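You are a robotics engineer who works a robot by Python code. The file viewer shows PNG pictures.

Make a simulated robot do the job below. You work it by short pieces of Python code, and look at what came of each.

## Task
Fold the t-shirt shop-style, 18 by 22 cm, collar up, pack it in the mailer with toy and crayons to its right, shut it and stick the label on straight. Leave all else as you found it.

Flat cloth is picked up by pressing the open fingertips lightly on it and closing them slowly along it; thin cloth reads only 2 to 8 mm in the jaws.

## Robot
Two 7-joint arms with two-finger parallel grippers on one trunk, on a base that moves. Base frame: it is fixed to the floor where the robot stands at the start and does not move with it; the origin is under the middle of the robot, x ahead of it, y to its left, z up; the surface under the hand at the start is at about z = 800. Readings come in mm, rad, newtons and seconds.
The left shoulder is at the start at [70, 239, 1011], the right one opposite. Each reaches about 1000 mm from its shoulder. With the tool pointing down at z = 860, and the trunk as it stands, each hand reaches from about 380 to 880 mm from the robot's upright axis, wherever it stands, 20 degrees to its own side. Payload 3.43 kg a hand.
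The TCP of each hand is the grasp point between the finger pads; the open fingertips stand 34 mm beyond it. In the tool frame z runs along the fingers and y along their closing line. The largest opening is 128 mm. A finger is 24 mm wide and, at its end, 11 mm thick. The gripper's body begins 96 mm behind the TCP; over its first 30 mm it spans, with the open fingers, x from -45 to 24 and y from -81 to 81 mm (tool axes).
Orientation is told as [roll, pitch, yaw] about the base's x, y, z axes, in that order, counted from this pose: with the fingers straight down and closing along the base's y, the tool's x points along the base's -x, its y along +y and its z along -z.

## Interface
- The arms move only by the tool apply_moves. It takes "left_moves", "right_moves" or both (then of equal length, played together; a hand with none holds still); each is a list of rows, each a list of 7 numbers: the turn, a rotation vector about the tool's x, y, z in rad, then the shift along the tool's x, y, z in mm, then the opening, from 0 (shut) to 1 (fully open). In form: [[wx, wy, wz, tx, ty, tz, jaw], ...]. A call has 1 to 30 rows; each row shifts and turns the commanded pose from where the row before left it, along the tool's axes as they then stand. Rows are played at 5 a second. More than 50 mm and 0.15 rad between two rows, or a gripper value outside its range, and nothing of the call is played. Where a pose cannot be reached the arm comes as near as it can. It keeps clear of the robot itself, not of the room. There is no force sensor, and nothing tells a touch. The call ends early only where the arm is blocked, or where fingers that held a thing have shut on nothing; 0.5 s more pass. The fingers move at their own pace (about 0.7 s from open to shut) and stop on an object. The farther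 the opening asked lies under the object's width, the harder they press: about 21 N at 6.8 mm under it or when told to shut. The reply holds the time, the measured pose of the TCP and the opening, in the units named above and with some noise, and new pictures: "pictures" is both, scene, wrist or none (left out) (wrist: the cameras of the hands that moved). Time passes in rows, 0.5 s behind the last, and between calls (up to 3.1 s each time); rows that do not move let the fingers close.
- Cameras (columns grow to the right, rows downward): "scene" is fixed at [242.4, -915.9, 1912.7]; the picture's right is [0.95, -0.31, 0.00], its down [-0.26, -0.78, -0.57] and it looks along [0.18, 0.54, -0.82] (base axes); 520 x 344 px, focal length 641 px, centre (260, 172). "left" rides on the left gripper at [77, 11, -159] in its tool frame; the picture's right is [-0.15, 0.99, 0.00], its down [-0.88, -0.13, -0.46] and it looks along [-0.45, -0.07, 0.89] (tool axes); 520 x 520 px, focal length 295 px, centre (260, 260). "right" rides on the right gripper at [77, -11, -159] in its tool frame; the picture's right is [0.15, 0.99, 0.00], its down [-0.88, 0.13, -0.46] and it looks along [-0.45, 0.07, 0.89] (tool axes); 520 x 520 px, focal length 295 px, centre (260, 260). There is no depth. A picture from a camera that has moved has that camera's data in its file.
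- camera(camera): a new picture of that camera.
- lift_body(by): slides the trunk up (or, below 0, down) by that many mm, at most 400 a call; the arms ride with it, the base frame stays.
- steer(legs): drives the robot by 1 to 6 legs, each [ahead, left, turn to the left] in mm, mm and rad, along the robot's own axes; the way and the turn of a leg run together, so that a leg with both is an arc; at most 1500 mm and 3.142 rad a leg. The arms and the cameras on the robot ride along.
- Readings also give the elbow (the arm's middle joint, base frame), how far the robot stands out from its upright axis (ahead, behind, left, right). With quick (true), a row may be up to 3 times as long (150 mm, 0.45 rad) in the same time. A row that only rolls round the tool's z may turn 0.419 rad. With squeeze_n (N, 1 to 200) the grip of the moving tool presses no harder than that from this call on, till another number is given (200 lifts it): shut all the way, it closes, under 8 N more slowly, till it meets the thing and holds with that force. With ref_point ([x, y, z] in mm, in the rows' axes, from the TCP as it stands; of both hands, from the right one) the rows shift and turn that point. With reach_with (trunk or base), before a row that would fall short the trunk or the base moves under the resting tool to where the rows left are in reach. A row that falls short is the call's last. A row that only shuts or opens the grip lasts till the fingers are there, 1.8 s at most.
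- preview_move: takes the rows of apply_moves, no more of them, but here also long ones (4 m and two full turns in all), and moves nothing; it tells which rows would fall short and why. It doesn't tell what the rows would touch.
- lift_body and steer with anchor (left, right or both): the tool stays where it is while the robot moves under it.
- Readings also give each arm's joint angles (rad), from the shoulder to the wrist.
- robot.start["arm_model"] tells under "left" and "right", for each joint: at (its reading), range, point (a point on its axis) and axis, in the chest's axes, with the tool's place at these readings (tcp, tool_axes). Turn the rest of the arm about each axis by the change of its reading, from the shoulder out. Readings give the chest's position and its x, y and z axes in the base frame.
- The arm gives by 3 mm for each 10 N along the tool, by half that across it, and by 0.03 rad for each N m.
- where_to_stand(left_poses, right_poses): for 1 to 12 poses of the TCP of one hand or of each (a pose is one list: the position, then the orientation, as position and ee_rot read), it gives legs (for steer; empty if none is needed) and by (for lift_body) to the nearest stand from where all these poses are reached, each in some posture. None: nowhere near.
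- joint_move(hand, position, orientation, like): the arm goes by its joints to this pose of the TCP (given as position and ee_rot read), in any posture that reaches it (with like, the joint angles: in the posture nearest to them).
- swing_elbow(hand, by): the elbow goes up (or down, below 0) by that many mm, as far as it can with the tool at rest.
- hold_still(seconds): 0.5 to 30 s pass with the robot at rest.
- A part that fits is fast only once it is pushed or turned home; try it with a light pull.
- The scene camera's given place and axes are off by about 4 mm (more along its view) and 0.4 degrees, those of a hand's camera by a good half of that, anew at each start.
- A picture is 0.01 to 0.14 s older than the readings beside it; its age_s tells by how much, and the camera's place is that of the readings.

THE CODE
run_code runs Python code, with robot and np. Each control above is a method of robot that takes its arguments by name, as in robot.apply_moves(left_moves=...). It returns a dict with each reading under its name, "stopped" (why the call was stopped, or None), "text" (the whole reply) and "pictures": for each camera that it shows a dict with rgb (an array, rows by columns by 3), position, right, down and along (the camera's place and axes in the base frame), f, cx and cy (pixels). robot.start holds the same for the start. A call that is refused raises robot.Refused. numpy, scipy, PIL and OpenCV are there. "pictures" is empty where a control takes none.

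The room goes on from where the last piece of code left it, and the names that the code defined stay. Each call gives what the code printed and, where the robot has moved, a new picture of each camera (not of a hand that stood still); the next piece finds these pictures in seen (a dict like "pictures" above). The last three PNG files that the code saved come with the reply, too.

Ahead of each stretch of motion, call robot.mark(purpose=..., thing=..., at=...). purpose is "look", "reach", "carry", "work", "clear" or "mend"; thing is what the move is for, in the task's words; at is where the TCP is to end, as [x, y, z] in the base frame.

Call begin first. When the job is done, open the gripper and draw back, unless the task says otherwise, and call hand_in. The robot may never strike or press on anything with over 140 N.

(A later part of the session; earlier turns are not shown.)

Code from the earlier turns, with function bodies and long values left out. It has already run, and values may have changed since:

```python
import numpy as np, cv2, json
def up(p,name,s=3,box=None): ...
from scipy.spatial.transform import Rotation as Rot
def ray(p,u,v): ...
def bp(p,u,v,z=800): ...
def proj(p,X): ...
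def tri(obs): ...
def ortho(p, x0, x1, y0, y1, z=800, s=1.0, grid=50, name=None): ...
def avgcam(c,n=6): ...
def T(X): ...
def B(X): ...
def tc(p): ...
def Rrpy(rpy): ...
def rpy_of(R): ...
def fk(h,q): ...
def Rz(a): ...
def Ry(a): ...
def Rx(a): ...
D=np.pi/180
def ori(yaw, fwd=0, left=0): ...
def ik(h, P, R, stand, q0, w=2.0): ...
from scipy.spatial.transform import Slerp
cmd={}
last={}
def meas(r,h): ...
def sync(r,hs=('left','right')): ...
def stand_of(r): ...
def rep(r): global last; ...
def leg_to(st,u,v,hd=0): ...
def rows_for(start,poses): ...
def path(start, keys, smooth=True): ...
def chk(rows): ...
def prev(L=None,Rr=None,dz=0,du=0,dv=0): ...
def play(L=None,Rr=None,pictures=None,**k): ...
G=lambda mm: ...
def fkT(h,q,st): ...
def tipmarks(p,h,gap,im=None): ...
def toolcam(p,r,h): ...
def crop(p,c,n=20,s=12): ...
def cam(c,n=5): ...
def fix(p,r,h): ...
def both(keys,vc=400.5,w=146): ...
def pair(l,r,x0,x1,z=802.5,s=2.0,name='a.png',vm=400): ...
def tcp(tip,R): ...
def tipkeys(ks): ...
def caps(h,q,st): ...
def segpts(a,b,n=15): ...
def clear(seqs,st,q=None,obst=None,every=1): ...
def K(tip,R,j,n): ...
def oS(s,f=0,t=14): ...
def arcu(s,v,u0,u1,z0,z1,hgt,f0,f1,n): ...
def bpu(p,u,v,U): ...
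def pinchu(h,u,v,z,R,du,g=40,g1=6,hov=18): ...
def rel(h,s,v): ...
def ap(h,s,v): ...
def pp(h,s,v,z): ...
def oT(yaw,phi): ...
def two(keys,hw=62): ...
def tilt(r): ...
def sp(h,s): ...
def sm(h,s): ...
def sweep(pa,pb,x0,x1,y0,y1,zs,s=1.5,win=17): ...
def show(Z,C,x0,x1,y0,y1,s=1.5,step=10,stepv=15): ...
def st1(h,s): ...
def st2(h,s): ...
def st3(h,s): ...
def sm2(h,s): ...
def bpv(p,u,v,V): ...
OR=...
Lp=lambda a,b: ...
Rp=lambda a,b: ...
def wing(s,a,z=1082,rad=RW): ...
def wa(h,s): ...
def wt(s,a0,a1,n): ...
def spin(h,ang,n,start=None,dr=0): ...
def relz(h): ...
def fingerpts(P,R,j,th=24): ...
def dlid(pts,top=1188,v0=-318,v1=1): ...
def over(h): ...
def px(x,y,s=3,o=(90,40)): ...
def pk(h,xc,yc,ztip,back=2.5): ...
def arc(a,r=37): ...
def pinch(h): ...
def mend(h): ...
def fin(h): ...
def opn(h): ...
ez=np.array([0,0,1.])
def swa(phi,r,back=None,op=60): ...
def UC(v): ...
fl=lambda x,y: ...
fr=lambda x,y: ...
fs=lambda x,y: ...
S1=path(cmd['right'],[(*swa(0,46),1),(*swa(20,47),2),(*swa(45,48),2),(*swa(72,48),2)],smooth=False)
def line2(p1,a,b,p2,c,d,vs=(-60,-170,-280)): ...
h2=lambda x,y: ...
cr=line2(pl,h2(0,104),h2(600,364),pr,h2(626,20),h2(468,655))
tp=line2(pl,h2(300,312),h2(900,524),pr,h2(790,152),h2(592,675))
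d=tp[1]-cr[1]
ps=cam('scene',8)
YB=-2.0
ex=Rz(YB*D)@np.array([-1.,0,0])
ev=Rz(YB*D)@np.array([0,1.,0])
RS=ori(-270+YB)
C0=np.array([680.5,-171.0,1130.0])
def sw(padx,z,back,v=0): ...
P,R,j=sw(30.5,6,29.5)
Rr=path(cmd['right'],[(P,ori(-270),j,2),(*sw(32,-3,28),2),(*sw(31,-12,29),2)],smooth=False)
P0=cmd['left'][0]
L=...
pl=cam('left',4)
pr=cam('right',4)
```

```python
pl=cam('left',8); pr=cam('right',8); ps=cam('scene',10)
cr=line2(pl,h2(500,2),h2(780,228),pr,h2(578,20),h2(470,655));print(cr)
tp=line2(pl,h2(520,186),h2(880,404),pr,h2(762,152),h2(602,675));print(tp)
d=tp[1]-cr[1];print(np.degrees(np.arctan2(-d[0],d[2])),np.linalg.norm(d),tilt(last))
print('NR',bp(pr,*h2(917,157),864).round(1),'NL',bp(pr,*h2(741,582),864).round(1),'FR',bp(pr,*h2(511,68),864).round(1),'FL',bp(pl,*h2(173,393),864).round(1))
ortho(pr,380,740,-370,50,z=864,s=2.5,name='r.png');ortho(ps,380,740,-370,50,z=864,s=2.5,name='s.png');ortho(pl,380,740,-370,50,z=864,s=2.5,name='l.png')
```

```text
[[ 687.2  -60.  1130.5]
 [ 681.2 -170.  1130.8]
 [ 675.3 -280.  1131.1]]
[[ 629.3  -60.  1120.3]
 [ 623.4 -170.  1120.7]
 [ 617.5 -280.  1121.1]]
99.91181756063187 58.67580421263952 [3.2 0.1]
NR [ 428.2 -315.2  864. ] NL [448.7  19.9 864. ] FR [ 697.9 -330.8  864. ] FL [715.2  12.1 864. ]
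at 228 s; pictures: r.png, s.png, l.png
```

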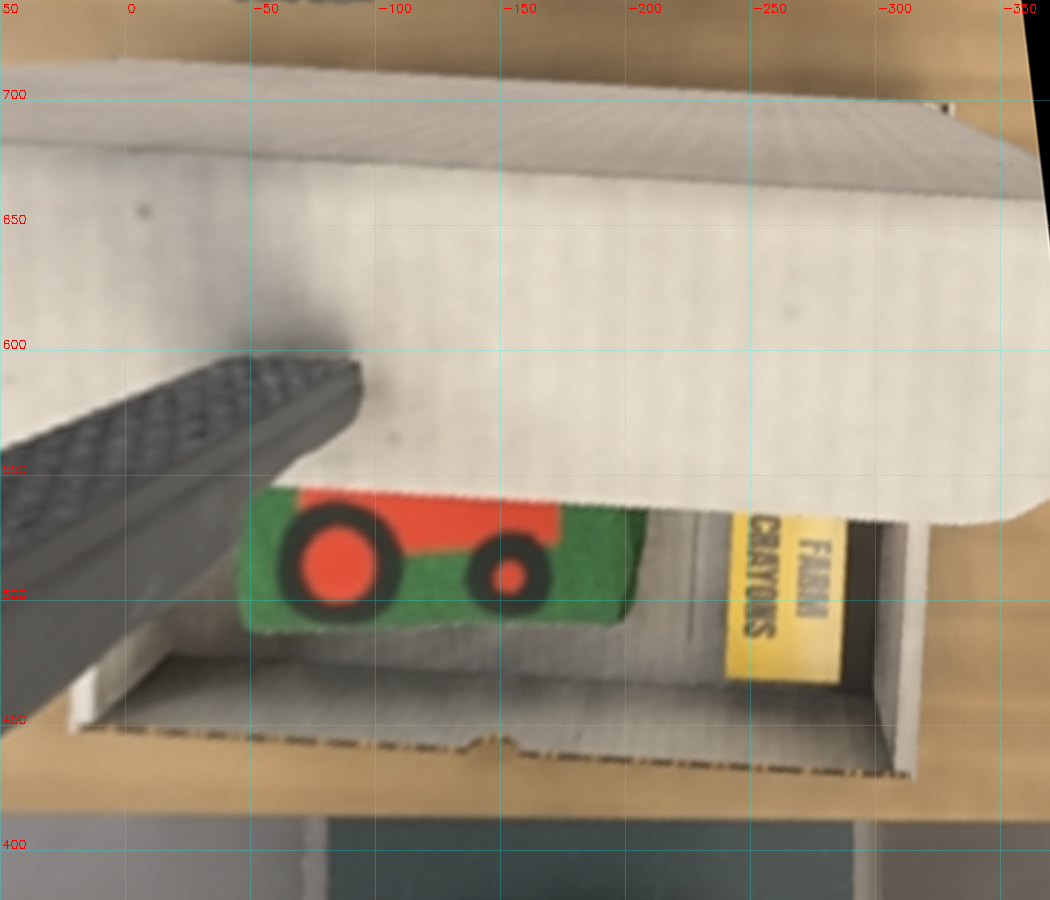

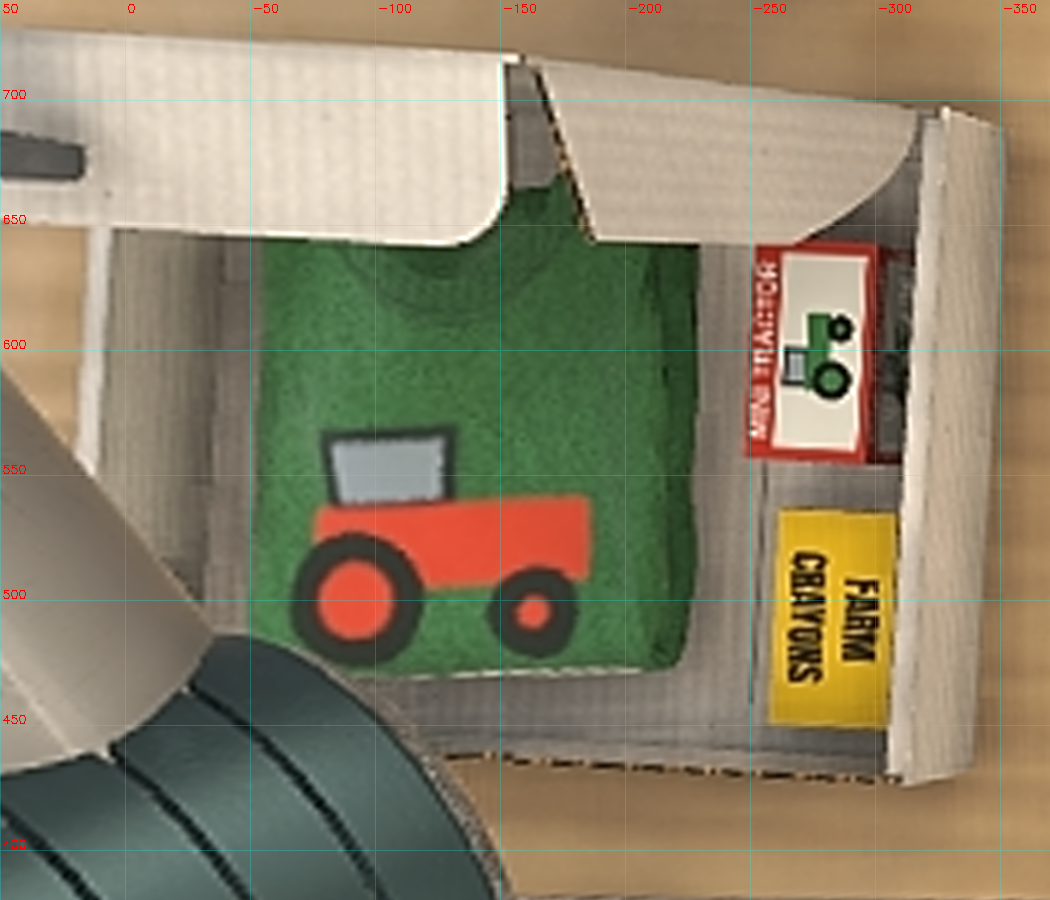

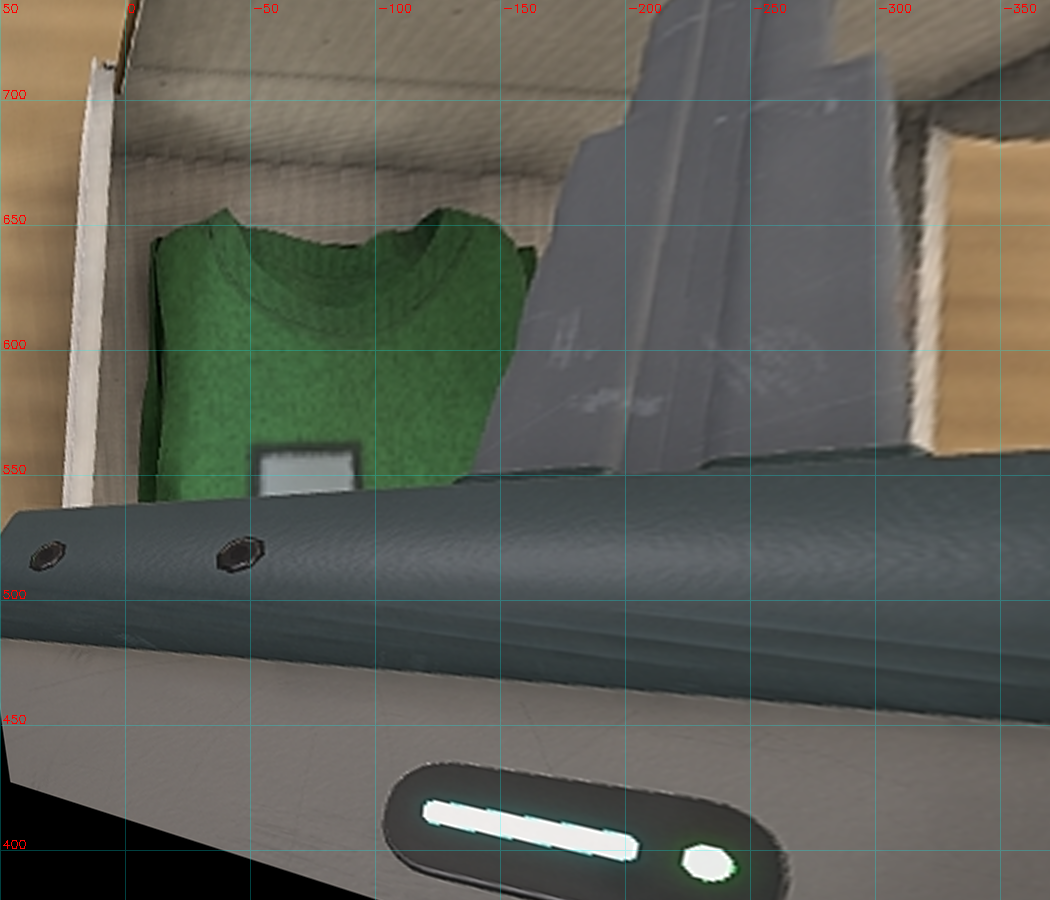

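```python
def oH(head,pitch,roll=270): return Rz(head*D)@ori(roll,90-pitch)
def boxpts(H,yaw,theta,phi,wing=True):
    # H: hinge middle; sample points on walls, lid, flap
    a=Rz(yaw*D)@np.array([-1.,0,0]);b=Rz(yaw*D)@np.array([0,1.,0]);l=a*np.cos(theta*D)+ez*np.sin(theta*D);n=a*np.sin(theta*D)-ez*np.cos(theta*D)
    f=l*np.cos(phi*D)+n*np.sin(phi*D);o=[]
    for y in np.linspace(-171,171,36):
        for z in (0,-30,-60): o+= [H+b*y+ez*z-a*1.5,H+b*y+a*269+ez*z]
    for x in np.linspace(0,269,28):
        for y in (-171,171):
            for z in (0,-30,-60): o.append(H+b*y+a*x+ez*z)
    for y in np.linspace(-160,160,33):
        for s in np.linspace(0,267,28): o.append(H+b*y+l*s)
        for r_ in (15,30,45,58): o.append(H+b*y+l*267+f*r_)
    for y in (-163,163):
        for s in np.linspace(60,245,19):
            for w in (17,35,52): o.append(H+b*y+l*s+n*w)
    return np.array(o)
def handpts(P,R,j,h):
    o=list(fingerpts(P,R,j));sy=1 if h=='left' else -1
    for x in (-45,-10,24):
        for y in np.linspace(-81,81,9):
            for z in (-96,-126,-160): o.append(P+R@np.array([x,y*(1 if z>-130 else .7),z]))
    for x in (55,100):
        for y in (-22,22):
            for z in (-140,-185): o.append(P+R@np.array([x,y+11*sy,z]))
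    return np.array(o)
from scipy.spatial import cKDTree
def dmin(seq,h,pts):
    t=cKDTree(pts);return [int(t.query(handpts(*k,h))[0].min()) for k in seq]
PRN=np.array([[u,v,z] for u in np.linspace(785,895,12) for v in np.linspace(-274,-160,12) for z in (810,840,874)]+[[u,v,874] for u in (754,765,779) for v in np.linspace(-256,-177,9)])
H0=np.array([705.6,-158.5,864.0]);BX=boxpts(H0,-3.2,85,95)
Rst=oH(-112,35)
Rm=Slerp([0,1],Rot.from_matrix([cmd['left'][1],Rst]))
L=path(cmd['left'],[K((595,50,1045),Rm(.3).as_matrix(),0,4),K((710,75,980),Rm(.65).as_matrix(),0,4),K((750,-10,905),Rm(.95).as_matrix(),0,4),K((740,-120,852),Rst,0,4),K((730,-140,848),Rst,0,2)])
prev(L);print(dmin(L,'left',BX),dmin(L,'left',PRN),[int(handpts(*k,'left')[:,2].min()) for k in L])
q=np.array(last['left_joint angles']);st=stand_of(last)
for P,R,j in L:
    q,e,p=ik('left',P,R,st,q,w=5);print(q.round(2),round(e,1),p[3].round())
```

```text
{'left_moves': (18, (np.float64(45.8), np.float64(0.102)))} every row is in reach
[56, 46, 49, 55, 52, 52, 58, 63, 59, 42, 28, 26, 25, 21, 20, 18, 14, 11] [280, 301, 317, 325, 318, 300, 279, 264, 243, 213, 178, 148, 117, 85, 60, 48, 38, 35] [1041, 1039, 1035, 1032, 1023, 1007, 987, 969, 950, 931, 912, 895, 879, 863, 850, 842, 840, 838]
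[ 1.73  0.83 -1.83  2.46 -2.65  0.96  2.31] 8.5 [ 396.  440. 1250.]
[ 1.8   0.98 -1.9   2.44 -2.53  0.75  2.15] 0.1 [ 347.  483. 1257.]
[ 1.91  1.06 -2.02  2.37 -2.31  0.53  1.91] 0.2 [ 313.  504. 1272.]
[ 2.04  1.07 -2.19  2.28 -1.98  0.36  1.58] 0.3 [ 299.  508. 1295.]
[ 1.9   1.09 -2.04  2.14 -1.42  0.42  0.97] 0.5 [ 303.  511. 1267.]
[ 1.72  1.05 -1.85  1.93 -1.06  0.57  0.55] 0.2 [ 327.  500. 1235.]
[ 1.6   0.96 -1.73  1.69 -0.87  0.75  0.29] 0.1 [ 360.  476. 1211.]
[ 1.53  0.86 -1.68  1.46 -0.76  0.93  0.12] 0.1 [ 391.  448. 1192.]
[ 1.49  0.76 -1.65  1.28 -0.7   1.06  0.02] 0.1 [ 418.  416. 1178.]
[ 1.45  0.64 -1.64  1.09 -0.66  1.19 -0.06] 0.1 [ 448.  373. 1163.]
[ 1.42  0.5  -1.63  0.88 -0.64  1.32 -0.14] 0.1 [ 474.  321. 1147.]
[ 1.39  0.36 -1.63  0.65 -0.62  1.46 -0.21] 0.1 [ 493.  264. 1133.]
[ 1.37  0.3  -1.63  0.6  -0.62  1.46 -0.23] 0.0 [ 498.  238. 1122.]
[ 1.34  0.22 -1.64  0.53 -0.62  1.46 -0.24] 0.0 [ 501.  207. 1111.]
[ 1.32  0.15 -1.64  0.45 -0.62  1.47 -0.25] 0.1 [ 503.  174. 1102.]
[ 1.31  0.08 -1.64  0.36 -0.62  1.49 -0.27] 0.1 [ 503.  147. 1097.]
[ 1.31  0.09 -1.64  0.41 -0.63  1.45 -0.25] 0.1 [ 502.  149. 1095.]
[ 1.31  0.11 -1.64  0.5  -0.63  1.4  -0.22] 0.1 [ 502.  160. 1095.]
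at 228 s; pictures: scene
```

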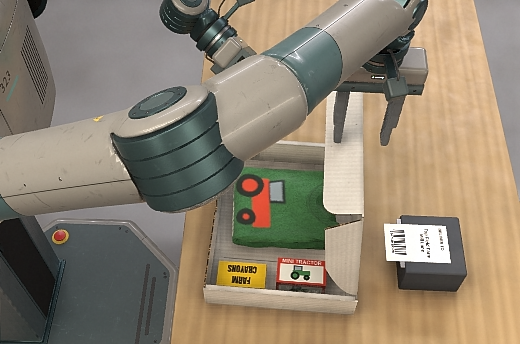

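```python
SW=np.vstack([boxpts(H0+[-12,0,0],-2.2,t,100) for t in (88,75,60,45,30,15,0)])
for head,pit,v in ((-112,35,-140),(-108,35,-130),(-105,30,-125),(-108,25,-130),(-100,25,-105)):
    R=oH(head,pit);fp=fingerpts(tcp((0,0,0),R),R,0);tipu=-fp[:,0].min()
    ub=707.1+(v+158.5)*np.tan(3.2*D)-12
    k=(tcp((ub+tipu,v,846),R),R,0)
    qq,e,p=ik('left',k[0],k[1],st,q,w=5);c=caps('left',qq,st)
    hp=handpts(*k,'left')[48:]
    print(head,pit,v,round(tipu,1),'body',cKDTree(SW).query(hp)[0].min().round(),'zmin',hp[:,2].min().round(),{n:int(cKDTree(SW).query(segpts(a[0],a[1]))[0].min()-a[2]) for n,a in c.items()},qq.round(2))
```

```text
-112 35 -140 13.5 body 3.0 zmin 854.0 {'upper': 140, 'fore': 49, 'wrist': 24, 'body': 19, 'motor': 7, 'cam': 76, 'fing': -1} [ 1.31  0.21 -1.65  0.73 -0.64  1.29 -0.15]
-108 35 -130 13.4 body 3.0 zmin 854.0 {'upper': 171, 'fore': 59, 'wrist': 16, 'body': 12, 'motor': 0, 'cam': 67, 'fing': -2} [ 1.31  0.29 -1.66  0.86 -0.64  1.19 -0.08]
-105 30 -125 13.0 body 2.0 zmin 841.0 {'upper': 185, 'fore': 72, 'wrist': 15, 'body': 10, 'motor': -5, 'cam': 65, 'fing': -2} [ 1.26  0.33 -1.61  0.88 -0.59  1.16 -0.11]
-108 25 -130 12.8 body 3.0 zmin 828.0 {'upper': 154, 'fore': 76, 'wrist': 24, 'body': 18, 'motor': 2, 'cam': 74, 'fing': -1} [ 1.22  0.25 -1.57  0.7  -0.54  1.31 -0.22]
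-100 25 -105 12.6 body 5.0 zmin 828.0 {'upper': 214, 'fore': 96, 'wrist': 26, 'body': 4, 'motor': 5, 'cam': 72, 'fing': -3} [ 1.21  0.41 -1.56  0.96 -0.54  1.09 -0.12]
at 228 s; pictures: none, as the robot has not moved
```

```python
print({h:(cmd[h][0].round(1),round(cmd[h][2]*128,1)) for h in cmd},last['t'])
for du in (0,-12):
  SW=np.vstack([boxpts(H0+[du,0,0],-3.2-du/12,t,100) for t in (72,60,45,30,15,0)])
  for head,pit,v in ((-112,35,-140),(-110,40,-140),(-108,35,-130),(-112,42,-135),(-105,40,-135)):
    R=oH(head,pit);fp=fingerpts(tcp((0,0,0),R),R,0);tipu=-fp[:,0].min()
    ub=707.1+(v+158.5)*np.tan(3.2*D)+du
    k=(tcp((ub+tipu,v,846),R),R,0)
    qq,e,p=ik('left',k[0],k[1],st,q,w=5);c=caps('left',qq,st)
    hp=handpts(*k,'left')[48:]
    print(du,head,pit,v,round(tipu,1),'body',cKDTree(SW).query(hp)[0].min().round(),'zmin',hp[:,2].min().round(),{n:int(cKDTree(SW).query(segpts(a[0],a[1]))[0].min()-a[2]) for n,a in c.items()},qq.round(2))
```

```text
{'left': (array([ 564.7,  -62.4, 1073. ]), np.float64(0.0)), 'right': (array([ 679.5, -171. , 1152. ]), np.float64(60.0))} 227.5
0 -112 35 -140 13.5 body 18.0 zmin 854.0 {'upper': 116, 'fore': 57, 'wrist': 42, 'body': 37, 'motor': 22, 'cam': 97, 'fing': -2} [ 1.31  0.16 -1.65  0.6  -0.63  1.35 -0.19]
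0 -110 40 -140 13.7 body 16.0 zmin 868.0 {'upper': 141, 'fore': 55, 'wrist': 39, 'body': 38, 'motor': 19, 'cam': 94, 'fing': -3} [ 1.35  0.21 -1.69  0.76 -0.69  1.23 -0.07]
0 -108 35 -130 13.4 body 11.0 zmin 854.0 {'upper': 153, 'fore': 71, 'wrist': 34, 'body': 29, 'motor': 13, 'cam': 89, 'fing': -3} [ 1.31  0.25 -1.65  0.76 -0.64  1.24 -0.11]
0 -112 42 -135 13.9 body 24.0 zmin 873.0 {'upper': 135, 'fore': 54, 'wrist': 44, 'body': 44, 'motor': 23, 'cam': 98, 'fing': -2} [ 1.36  0.19 -1.71  0.73 -0.7   1.27 -0.09]
0 -105 40 -135 13.4 body 9.0 zmin 868.0 {'upper': 172, 'fore': 61, 'wrist': 27, 'body': 27, 'motor': 9, 'cam': 83, 'fing': -4} [ 1.35  0.28 -1.71  0.9  -0.69  1.1   0.02]
-12 -112 35 -140 13.5 body 21.0 zmin 854.0 {'upper': 140, 'fore': 66, 'wrist': 45, 'body': 40, 'motor': 24, 'cam': 100, 'fing': -1} [ 1.31  0.21 -1.65  0.73 -0.64  1.29 -0.15]
-12 -110 40 -140 13.7 body 19.0 zmin 868.0 {'upper': 159, 'fore': 63, 'wrist': 41, 'body': 40, 'motor': 21, 'cam': 96, 'fing': -2} [ 1.35  0.25 -1.7   0.86 -0.69  1.18 -0.04]
-12 -108 35 -130 13.4 body 13.0 zmin 854.0 {'upper': 171, 'fore': 78, 'wrist': 37, 'body': 32, 'motor': 16, 'cam': 91, 'fing': -2} [ 1.31  0.29 -1.66  0.86 -0.64  1.19 -0.08]
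-12 -112 42 -135 13.9 body 27.0 zmin 873.0 {'upper': 154, 'fore': 62, 'wrist': 46, 'body': 47, 'motor': 25, 'cam': 101, 'fing': -1} [ 1.37  0.23 -1.72  0.83 -0.71  1.22 -0.06]
-12 -105 40 -135 13.4 body 11.0 zmin 868.0 {'upper': 186, 'fore': 66, 'wrist': 30, 'body': 29, 'motor': 11, 'cam': 85, 'fing': -3} [ 1.36  0.31 -1.72  0.99 -0.7   1.06  0.05]
at 228 s; pictures: none, as the robot has not moved
```

```python
def carry(H,yaw,vb,al,s,fwd,g,pre=4.8,tyaw=None):
    # front pad corner at angle al over the hinge plane, s from the hinge; vb: offset along the hinge
    a=Rz(yaw*D)@np.array([-1.,0,0]);b=Rz(yaw*D)@np.array([0,1.,0])
    c=H+b*vb+(a*np.cos(al*D)+ez*np.sin(al*D))*(s-pre)
    R=Rz((yaw if tyaw is None else tyaw)*D)@ori(-270,fwd); yb=R[:,1]*np.sign(R[0,1])
    return (c-34*R[:,2]+yb*g/2,R,G(g))
k=carry(H0,-3.2,-15.5,77.5,265.5,0,60,tyaw=-2);print(k[0].round(1),cmd['right'][0].round(1))
H1=H0+[-12,0,0]
seq=[carry(H1,-2.2,-15.5,al,263,f,100) for al,f in zip(np.linspace(62,2,13),np.linspace(3,25,13))]
q=np.array(last['right_joint angles'])
for (P,R,j),al in zip(seq,np.linspace(62,2,13)):
    q,e,p=ik('right',P,R,st,q,w=5);c=caps('right',q,st)
    bx=boxpts(H1,-2.2,al+7.3,100);fp=fingerpts(P,R,j);yb=R[:,1]*np.sign(R[0,1]);bk=fp[(fp-P)@yb>0]
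    print(round(al),P.round(),q.round(2),round(e,1),'elb',p[3].round(),'back finger',int(cKDTree(bx).query(bk)[0].min()),'orange',int(min(cKDTree(OR).query(segpts(a[0],a[1]))[0].min()-a[2] for a in c.values())))
prev(None,seq)
```

```text
[ 678.4 -171.9 1152.5] [ 679.5 -171.  1152. ]
62 [ 620. -171. 1129.] [ 2.19  0.34 -2.07  1.67 -1.04  1.28  2.72] 0.1 elb [ 433. -451. 1438.] back finger 62 orange 308
57 [ 599. -170. 1119.] [ 2.21  0.36 -2.08  1.78 -1.09  1.22  2.8 ] 0.0 elb [ 426. -457. 1444.] back finger 60 orange 311
52 [ 580. -170. 1107.] [ 2.23  0.36 -2.1   1.88 -1.14  1.16  2.89] 0.0 elb [ 421. -461. 1450.] back finger 58 orange 314
47 [ 561. -169. 1094.] [ 2.3   0.33 -2.19  1.97 -1.15  1.04  2.95] 0.1 elb [ 408. -449. 1472.] back finger 56 orange 336
42 [ 544. -168. 1079.] [ 2.44  0.22 -2.38  2.05 -1.08  0.8   2.95] 0.2 elb [ 378. -404. 1518.] back finger 53 orange 378
37 [ 529. -168. 1063.] [ 2.53  0.1  -2.52  2.12 -1.03  0.6   2.95] 2.9 elb [ 356. -357. 1544.] back finger 50 orange 375
32 [ 514. -167. 1046.] [ 2.52  0.08 -2.52  2.14 -1.03  0.59  2.95] 21.7 elb [ 358. -351. 1543.] back finger 47 orange 375
27 [ 502. -167. 1028.] [ 2.51  0.07 -2.52  2.15 -1.04  0.57  2.95] 40.5 elb [ 363. -344. 1539.] back finger 44 orange 377
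22 [ 491. -166. 1008.] [ 2.49  0.05 -2.52  2.16 -1.04  0.56  2.95] 59.3 elb [ 369. -337. 1534.] back finger 40 orange 378
17 [ 482. -166.  988.] [ 2.46  0.04 -2.52  2.15 -1.06  0.55  2.95] 78.1 elb [ 377. -331. 1527.] back finger 36 orange 380
12 [ 475. -166.  968.] [ 2.43  0.03 -2.52  2.14 -1.08  0.55  2.95] 96.5 elb [ 389. -328. 1516.] back finger 32 orange 381
7 [ 469. -165.  946.] [ 2.38  0.04 -2.52  2.13 -1.11  0.56  2.95] 114.4 elb [ 403. -331. 1501.] back finger 28 orange 379
2 [ 466. -165.  925.] [ 2.31  0.06 -2.52  2.1  -1.17  0.57  2.95] 131.4 elb [ 421. -339. 1481.] back finger 24 orange 374
{'right_moves': (13, (np.float64(64.0), np.float64(0.052)))} right hand would fall short: row 7, 8, 9, 10, 11, 12, 13 (row 7: joint 3, 7 at its end (1 is at the shoulder); short by 10.0 mm and 0.017 rad; another posture of the arm reaches the last pose; with reach_with the robot looks for a place from which the rows are in reach)
at 228 s; pictures: scene
```

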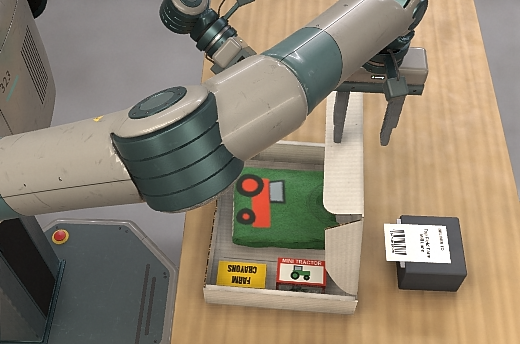

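```python
def carry(H,yaw,al,s,tw,tl,g,pre=4.8,vb=-24.6,hw=10):
    a=Rz(yaw*D)@np.array([-1.,0,0]);b=Rz(yaw*D)@np.array([0,1.,0])
    c=H+b*vb+(a*np.cos(al*D)+ez*np.sin(al*D))*(s-pre)
    Q=Rz((yaw+tw)*D);R=Q@ori(-270,tl); yb=R[:,1]*np.sign(R[:,1]@Q[:,0])
    return (c-34*R[:,2]+yb*g/2+Q[:,1]*hw,R,G(g))
k=carry(H0,-3.2,77.3,265.5,1.2,0,60);print(k[0].round(1),cmd['right'][0].round(1))
for TW,TL in ((45,28),(55,28),(65,30),(55,35)):
    als=np.linspace(72,2,15);q=np.array(last['right_joint angles']);out=[]
    seq=[carry(H1,-2.2,al,263,np.interp(al,[25,77],[TW,1]),np.interp(al,[10,77],[TL,0]),110) for al in als]
    for (P,R,j),al in zip(seq,als):
        q,e,p=ik('right',P,R,st,q,w=5);c=caps('right',q,st)
        bx=boxpts(H1,-2.2,al+7.3,100);fp=fingerpts(P,R,j);yb=R[:,1]*np.sign(R[0,1]);bk=fp[(fp-P)@yb>0]
        out.append((round(al),round(float(q[6]),2),round(float(e)),int(cKDTree(bx).query(bk)[0].min())))
    print(TW,TL,out[::2],q.round(2),p[3].round(),'orange',int(min(cKDTree(OR).query(segpts(a[0],a[1]))[0].min()-a[2] for a in c.values())))
    prev(None,seq)
```

```text
[ 677.3 -170.9 1152.3] [ 679.5 -171.  1152. ]
45 28 [(72, 2.5, 0, 73), (62, 2.54, 0, 66), (52, 2.6, 0, 56), (42, 2.66, 0, 46), (32, 2.74, 0, 37), (22, 2.86, 0, 32), (12, 2.95, 10, 32), (2, 2.95, 12, 27)] [ 1.69  0.52 -1.98  2.46 -2.26  1.13  2.95] [ 473. -523. 1244.] orange 111
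{'right_moves': (15, (np.float64(24.7), np.float64(0.095)))} every row is in reach
55 28 [(72, 2.49, 0, 73), (62, 2.5, 0, 63), (52, 2.52, 0, 51), (42, 2.54, 0, 39), (32, 2.56, 0, 28), (22, 2.63, 0, 24), (12, 2.76, 7, 27), (2, 2.82, 8, 24)] [ 1.78  0.53 -2.09  2.46 -2.27  0.96  2.82] [ 468. -526. 1273.] orange 134
{'right_moves': (15, (np.float64(25.3), np.float64(0.111)))} every row is in reach
65 30 [(72, 2.47, 0, 72), (62, 2.46, 0, 61), (52, 2.45, 0, 47), (42, 2.43, 0, 33), (32, 2.4, 0, 21), (22, 2.4, 0, 18), (12, 2.52, 6, 24), (2, 2.57, 7, 24)] [ 1.73  0.6  -2.05  2.46 -2.24  0.88  2.57] [ 455. -554. 1256.] orange 107
{'right_moves': (15, (np.float64(26.0), np.float64(0.127)))} every row is in reach
55 35 [(72, 2.49, 0, 73), (62, 2.52, 0, 64), (52, 2.56, 0, 53), (42, 2.61, 0, 42), (32, 2.65, 0, 34), (22, 2.71, 2, 31), (12, 2.75, 27, 36), (2, 2.8, 27, 35)] [ 1.72  0.61 -2.08  2.46 -2.4   0.9   2.8 ] [ 454. -556. 1251.] orange 102
{'right_moves': (15, (np.float64(25.5), np.float64(0.114)))} right hand would fall short: row 12, 13, 14 (row 12: joint 4 at its end (1 is at the shoulder); short by 5.0 mm and 0.017 rad; the last pose is in reach with the trunk moved by 50.0 mm; with reach_with the robot looks for a place from which the rows are in reach)
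at 228 s; pictures: scene
```

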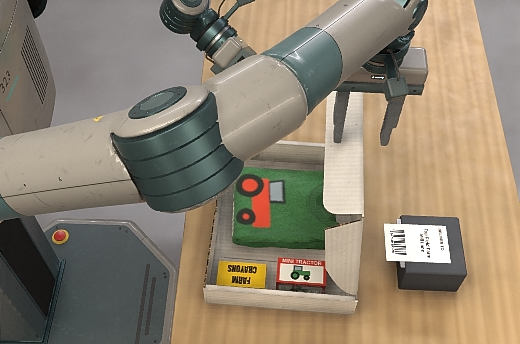

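```python
TW,TL=55,20
def twl(al): return np.interp(al,[25,77.3],[TW,1.2]),np.interp(al,[20,60,77.3],[TL,9,0])
als=np.linspace(60,2,13);q=np.array(last['right_joint angles']);out=[]
seq=[carry(H0,-3.2,al,263,*twl(al),122) for al in als]
for (P,R,j),al in zip(seq,als):
    q,e,p=ik('right',P,R,st,q,w=5);c=caps('right',q,st)
    bx=boxpts(H0,-3.2,al+7.3,100);fp=fingerpts(P,R,j);yb=R[:,1]*np.sign(R[0,1]);bk=fp[(fp-P)@yb>0]
    out.append((round(al),round(float(q[3]),2),round(float(q[6]),2),round(float(e)),int(cKDTree(bx).query(bk)[0].min())))
print(out[::2],p[3].round())
n=18
k0=carry(H0,-3.2,77.3,265.5,1.2,0,60);off=cmd['right'][0]-k0[0]
tt=np.clip(np.arange(1,n+1)/14,0,1)
Rr=[]
for t in tt:
    al=77.3+(63-77.3)*t;P,R,j=carry(H0,-3.2,al,265.5-0.7*t,*twl(al),60+62*t);Rr.append((P+off*(1-t),R,j))
Rst=oH(-112,38);fp=fingerpts(tcp((0,0,0),Rst),Rst,0);tipu=-fp[:,0].min()
ub=707.1+(-138+158.5)*np.tan(3.2*D)
Rm=Slerp([0,1],Rot.from_matrix([cmd['left'][1],Rst]))
L=path(cmd['left'],[K((595,60,1045),Rm(.3).as_matrix(),0,4),K((705,92,980),Rm(.62).as_matrix(),0,4),K((752,0,905),Rm(.92).as_matrix(),0,4),K((738,-115,848),Rst,0,4),K((ub+tipu+1.5,-138,842),Rst,0,2)])
prev(L,Rr)
print([dmin([k],'left',boxpts(H0,-3.2,85-14.3*t,95))[0] for k,t in zip(L,tt)],dmin(L,'left',PRN)[-4:])
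q=clear({'left':L,'right':Rr},st,obst=np.vstack([boxpts(H0,-3.2,72,95)[::3]]),every=4)
```

```text
[(60, 1.72, 2.5, 0, 73), (50, 1.91, 2.5, 0, 59), (41, 2.07, 2.5, 0, 45), (31, 2.21, 2.5, 0, 32), (21, 2.31, 2.56, 0, 26), (12, 2.35, 2.68, 0, 22), (2, 2.35, 2.75, 0, 16)] [ 480. -483. 1304.]
{'left_moves': (18, (np.float64(47.9), np.float64(0.093))), 'right_moves': (18, (np.float64(3.5), np.float64(0.021)))} every row is in reach
[51, 39, 43, 53, 58, 64, 74, 81, 76, 60, 44, 36, 30, 23, 18, 16, 14, 6] [66, 54, 45, 42]
0 arms 144.0 ('fing', 'fing') obst 1.0 ('left', 'fing') ik [8.8 0. ] elb [ 394.  441. 1251.] [ 451. -422. 1422.]
4 arms 229.0 ('fing', 'fing') obst 23.0 ('right', 'fing') ik [0.4 0. ] elb [ 295.  515. 1269.] [ 446. -430. 1426.]
8 arms 264.0 ('fing', 'fing') obst 12.0 ('right', 'fing') ik [0.1 0. ] elb [ 407.  431. 1189.] [ 442. -438. 1430.]
12 arms 207.0 ('body', 'fing') obst 1.0 ('right', 'fing') ik [0. 0.] elb [ 494.  260. 1133.] [ 438. -444. 1433.]
16 arms 156.0 ('body', 'fing') obst -1.0 ('right', 'fing') ik [0. 0.] elb [ 503.  172. 1102.] [ 437. -446. 1433.]
17 arms 148.0 ('body', 'fing') obst -1.0 ('right', 'fing') ik [0.1 0. ] elb [ 502.  182. 1102.] [ 437. -446. 1433.]
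at 228 s; pictures: scene
```

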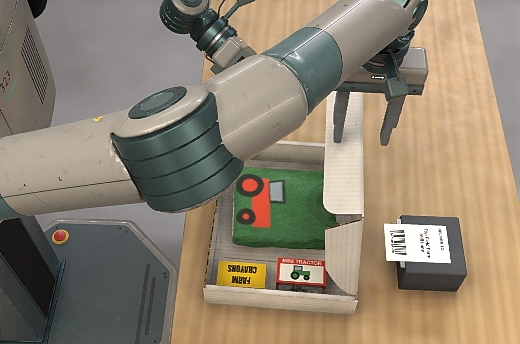

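```python
robot.mark(purpose='work',thing='mailer lid',at=B(Rr[-1][0]).tolist())
r=play(L,Rr)
pl=cam('left',6); pr=cam('right',6); ps=cam('scene',10)
up(pl,'l.png',2); up(pr,'r.png',2); up(ps,'s.png',4,(180,60,480,330))
```

```text
t 232.2 stopped: None stand [  22.073  -97.619    0.001 1207.5  ]
  left [ 734.2 -112.7  863.6] err [0.8 0.4 0.7] rot err [ 0.001 -0.002 -0.003] gap 0.0 elbow [ 504.  187. 1116.] q [ 1.37  0.18 -1.81  0.68 -0.53  1.28 -0.19]
  right [ 637.  -153.9 1141.1] err [-1.9  0.5  3.8] rot err [-0.001  0.013 -0.002] gap 121.9 elbow [ 435. -446. 1436.] q [ 2.18  0.33 -2.02  1.64 -1.09  1.27  2.49]
at 232 s; pictures: scene, right, left, l.png, r.png, s.png
```

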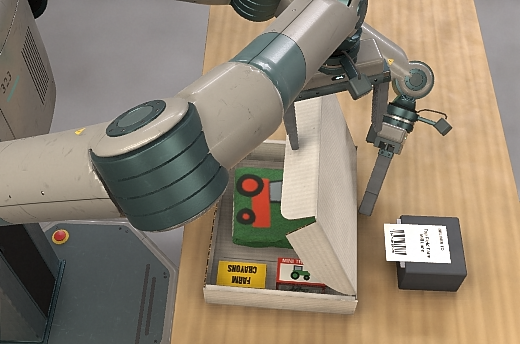

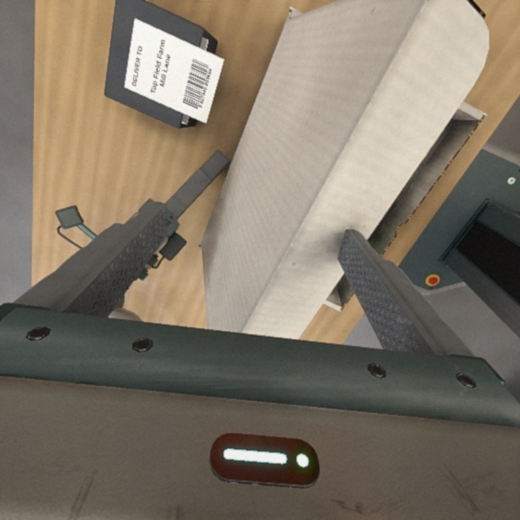

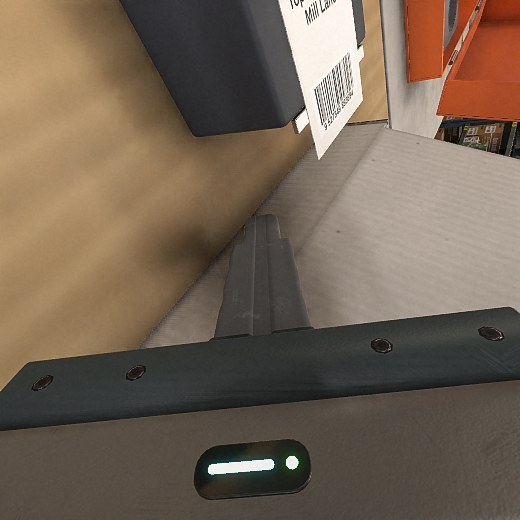

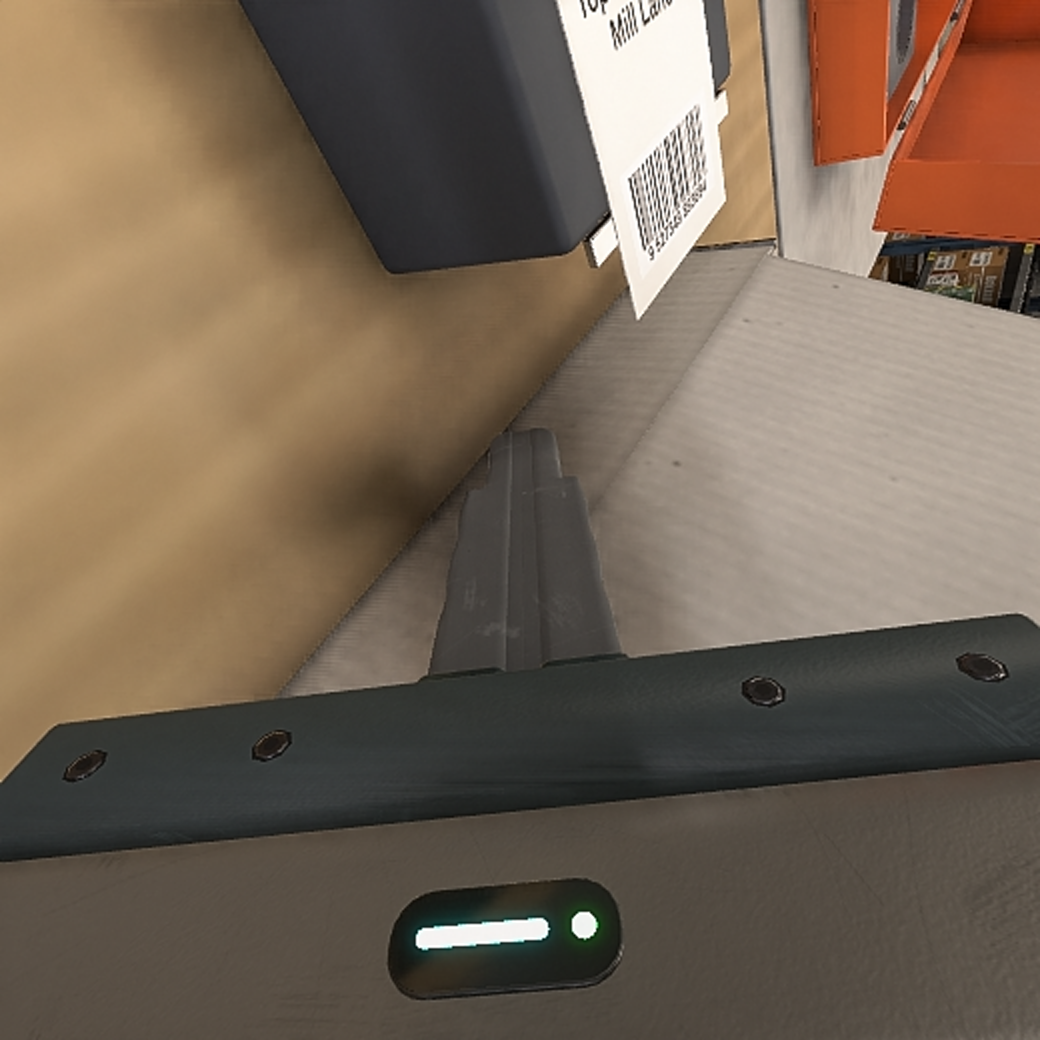

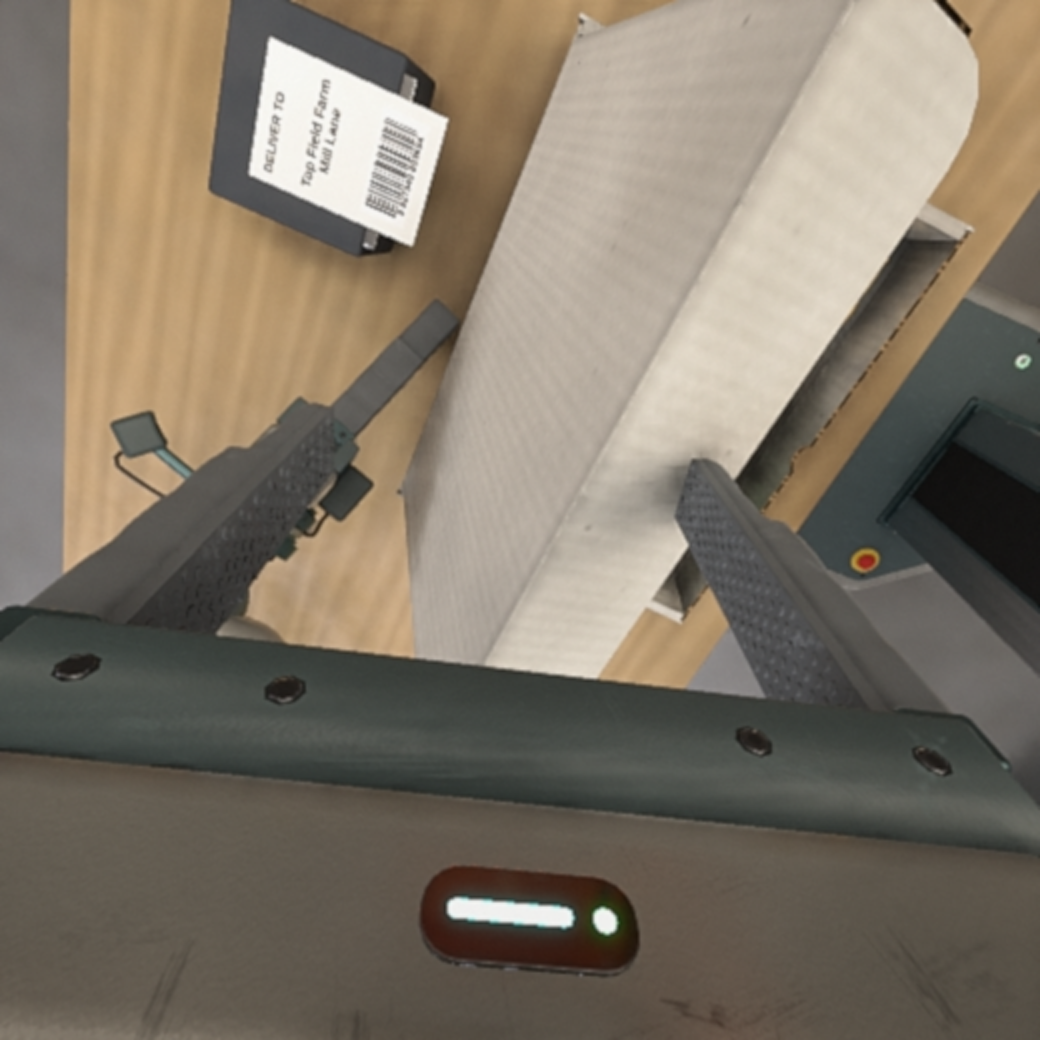

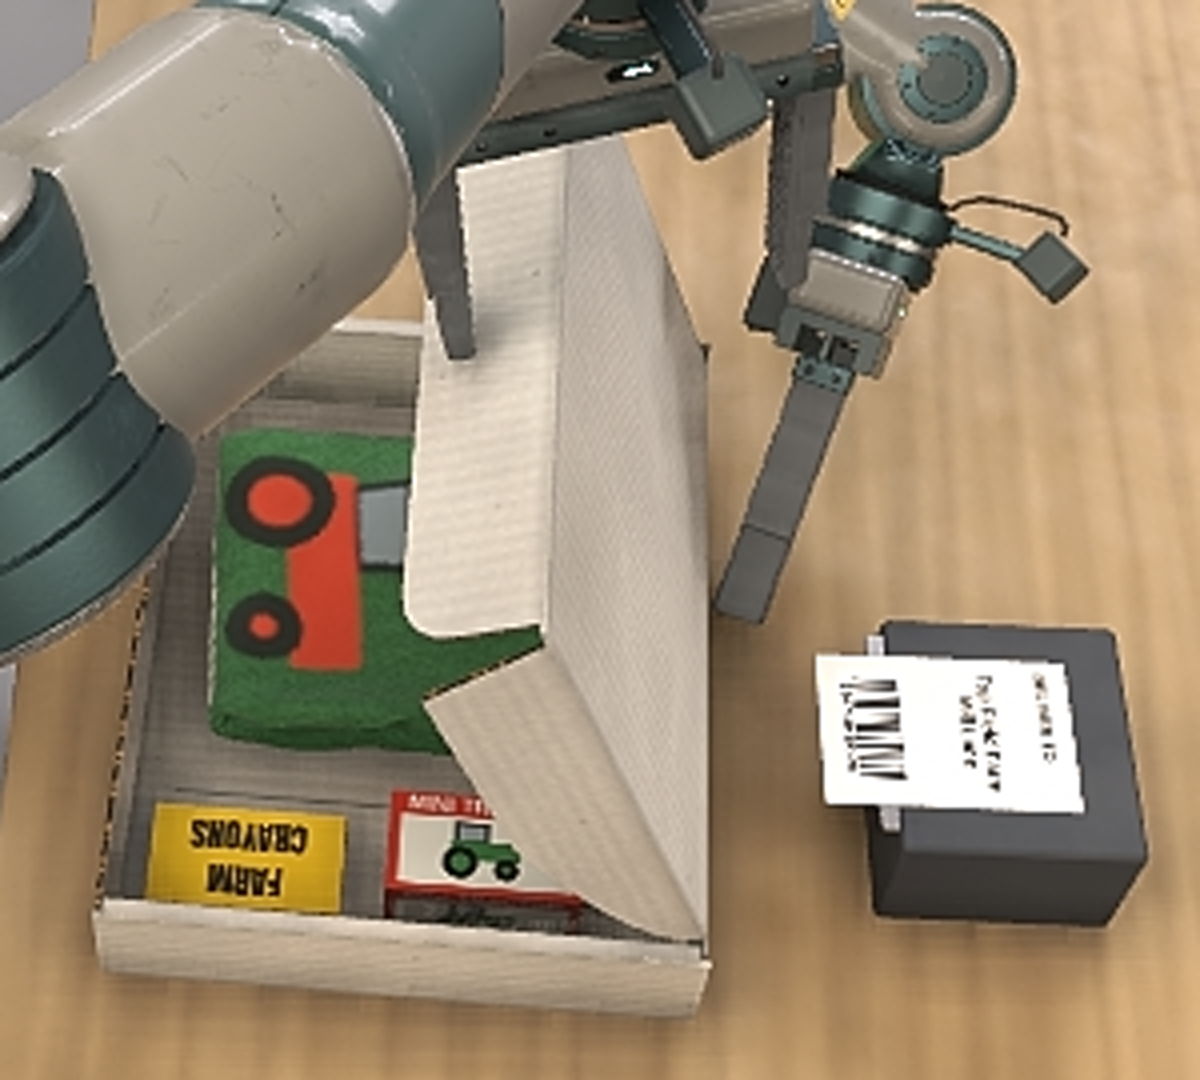

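```python
labL3=cam('left',10)
def onlid(p,x,y,H,yaw,rad=267.8):
    # where the pixel's ray meets the cylinder of the crease about the hinge
    o,d=ray(p,x,y);Q=Rz(-yaw*D);o=Q@(o-H);d=Q@d
    A=d[0]**2+d[2]**2;Bb=o[0]*d[0]+o[2]*d[2];Cc=o[0]**2+o[2]**2-rad**2
    t=(-Bb-np.sqrt(Bb*Bb-A*Cc))/A;X=o+t*d;return np.array([-X[0],X[1],X[2]])
def flapang(p,cr,tps,H,yaw):
    c=onlid(p,*cr,H,yaw);th=np.degrees(np.arctan2(c[2],c[0]));Q=Rz(-yaw*D);res=[]
    for tp in tps:
        o,d=ray(p,*tp);o=Q@(o-H);d=Q@d;o[0]*=-1;d[0]*=-1;o=o-c
        A=d[0]**2+d[2]**2;Bb=o[0]*d[0]+o[2]*d[2];Cc=o[0]**2+o[2]**2-58.7**2
        for sg in (-1,1):
            X=o+d*(-Bb+sg*np.sqrt(max(0,Bb*Bb-A*Cc)))/A;res.append(round(th-np.degrees(np.arctan2(X[2],X[0])),1))
    return c.round(1),round(th,1),res
def corner(h='right',hw=10):
    P,R=meas(last,h)[:2];g=last[h+'_finger_gap'];yb=R[:,1]*np.sign(R[0,1]);xe=R[:,0]*np.sign(-R[1,0])
    return P+34*R[:,2]-yb*g/2+xe*hw
def inbox(X,H,yaw): X=Rz(-yaw*D)@(X-H);return np.array([-X[0],X[1],X[2]])
print(flapang(pr,h2(678,310),[h2(840,322),h2(640,612)],H0,-3.2))
s4=lambda x,y:(180+x/4,60+y/4)
print(flapang(ps,s4(552,450),[s4(413,450)],H0,-3.2))
print(inbox(corner(),H0,-3.2).round(1))
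print('NR',bp(pr,*h2(973,232),864).round(1),'NL',bp(pr,*h2(682,621),864).round(1),'FR',bp(pr,*h2(580,14),864).round(1),'FL',bp(pr,*h2(399,492),864).round(1))
print('stop',bp(pr,*h2(461,320),851).round(1),fingerpts(*meas(last,'left')[:2],0)[:,0].min().round(1),'wall',bp(pr,*h2(455,345),866).round(1),bp(pl,*h2(640,432),865).round(1),bp(pl,*h2(540,385),801).round(1))
up(pr,'r.png',10,(310,195,390,275));up(pr,'r2.png',10,(195,130,265,200))
```

```text
(array([ 88.4, -68.1, 252.8]), np.float64(70.7), [np.float64(0.7), np.float64(97.4), np.float64(0.4), np.float64(97.9)])
(array([ 90.4, -78.1, 252.1]), np.float64(70.3), [np.float64(42.0), np.float64(96.8)])
[120.5 -24.2 236.2]
NR [ 427.6 -314.2  864. ] NL [449.1  19.9 864. ] FR [ 698.8 -330.8  864. ] FL [715.3   4.6 864. ]
stop [ 712.  -141.9  851. ] 710.5 wall [ 708.3 -126.7  866. ] [ 707.4 -174.9  865. ] [ 705.4 -201.3  801. ]
at 232 s; pictures: r.png, r2.png
```

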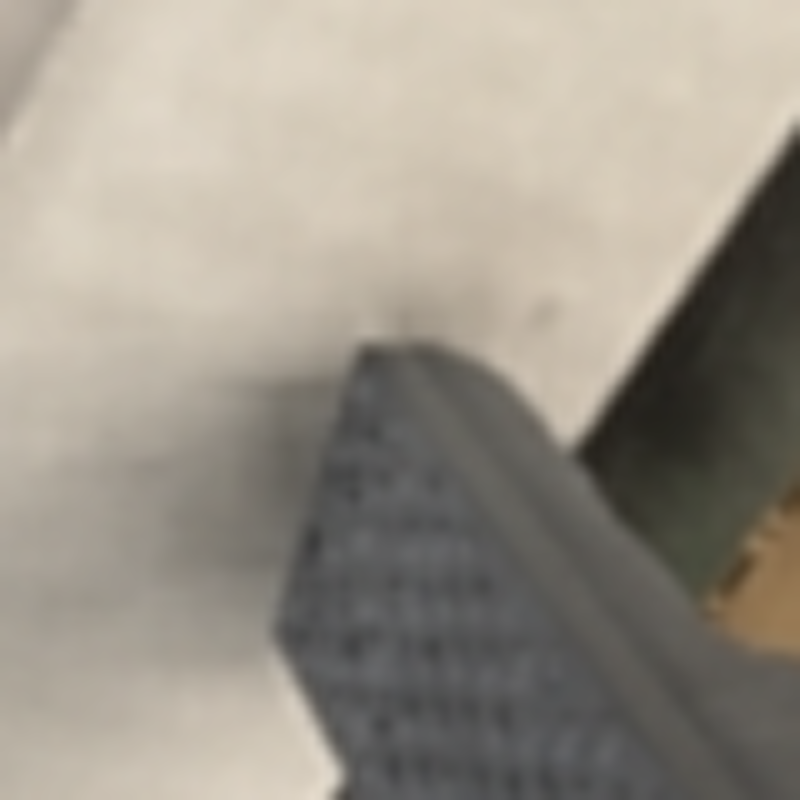

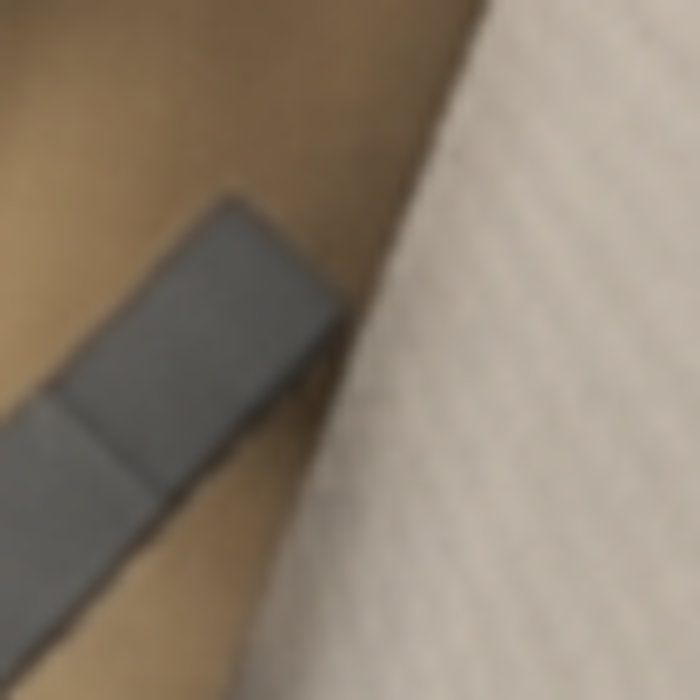

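```python
als=np.interp(np.arange(1,15),[0,2,12,14],[63,59,14,9.5])
Rr=[carry(H0,-3.2,al,np.interp(al,[10,63],[262.5,264.8]),*twl(al),122) for al in als]
L=path(cmd['left'],[(cmd['left'][0]+[-3.5,0,0],None,None,2),(cmd['left'][0]+[-5,0,0],None,None,6),(None,None,None,6)],smooth=False)
prev(L,Rr);clear({'left':L,'right':Rr},stand_of(last),obst=OR,every=6)
robot.mark(purpose='work',thing='mailer lid',at=B(Rr[-1][0]).tolist())
r=play(L,Rr)
pl=cam('left',6); pr=cam('right',8); ps=cam('scene',10)
up(pl,'l.png',2); up(pr,'r.png',2); up(ps,'s.png',4,(150,60,450,330))
print(inbox(corner(),H0,-3.2).round(1),tilt(last))
```

```text
{'left_moves': (14, (np.float64(1.8), np.float64(0.0))), 'right_moves': (14, (np.float64(22.9), np.float64(0.084)))} every row is in reach
0 arms 149.0 ('body', 'fing') obst 305.0 ('right', 'upper') ik [0. 0.] elb [ 506.  185. 1113.] [ 435. -451. 1435.]
6 arms 186.0 ('body', 'fing') obst 281.0 ('right', 'upper') ik [0. 0.] elb [ 505.  191. 1114.] [ 433. -483. 1418.]
12 arms 208.0 ('fore', 'body') obst 218.0 ('right', 'upper') ik [0. 0.] elb [ 505.  191. 1115.] [ 466. -487. 1347.]
13 arms 208.0 ('fore', 'body') obst 211.0 ('right', 'upper') ik [0. 0.] elb [ 505.  191. 1115.] [ 470. -486. 1338.]
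t 235.2 stopped: stopped in row 14 (right hand): the arm was blocked; the commanded pose is now the measured one stand [  23.08   -98.637    0.002 1207.8  ]
  left [ 729.5 -113.   862.2] err [ 1.1  0.2 -0.7] rot err [-0.     0.    -0.001] gap 0.0 elbow [ 503.  196. 1118.] q [ 1.38  0.2  -1.81  0.73 -0.53  1.25 -0.18]
  right [ 490.4 -124.2 1020.8] err [19.6  2.6 61.5] rot err [ 0.157 -0.108 -0.047] gap 121.6 elbow [ 441. -523. 1366.] q [ 2.03  0.52 -2.04  2.42 -2.03  0.86  2.82]
t: 235.2
left_position: [647.4, -354.7, 862.2]
left_ee_rot: [0.908, 0.0, 2.409]
left_finger_gap: 0.0
left_joint angles: [1.375, 0.197, -1.812, 0.728, -0.532, 1.25, -0.178]
left_elbow: [540.0, 13.0, 1118.0]
right_position: [418.8, -283.8, 1020.8]
right_ee_rot: [-0.539, -0.017, 2.082]
right_finger_gap: 121.6
right_joint angles: [2.03, 0.517, -2.039, 2.419, -2.028, 0.86, 2.819]
right_elbow: [236.0, -642.0, 1366.0]
left joints allow a turn about the tool's z of: [2.967, -3.491]
right joints allow a turn about the tool's z of: [0.349, -6.283]
trunk travel left (down, up): [-690.0, 250.0]
robot x, y
[230.8 -10.7  96.3] [ 5.2 -1. ]
at 235 s; pictures: scene, right, left, l.png, r.png, s.png
```

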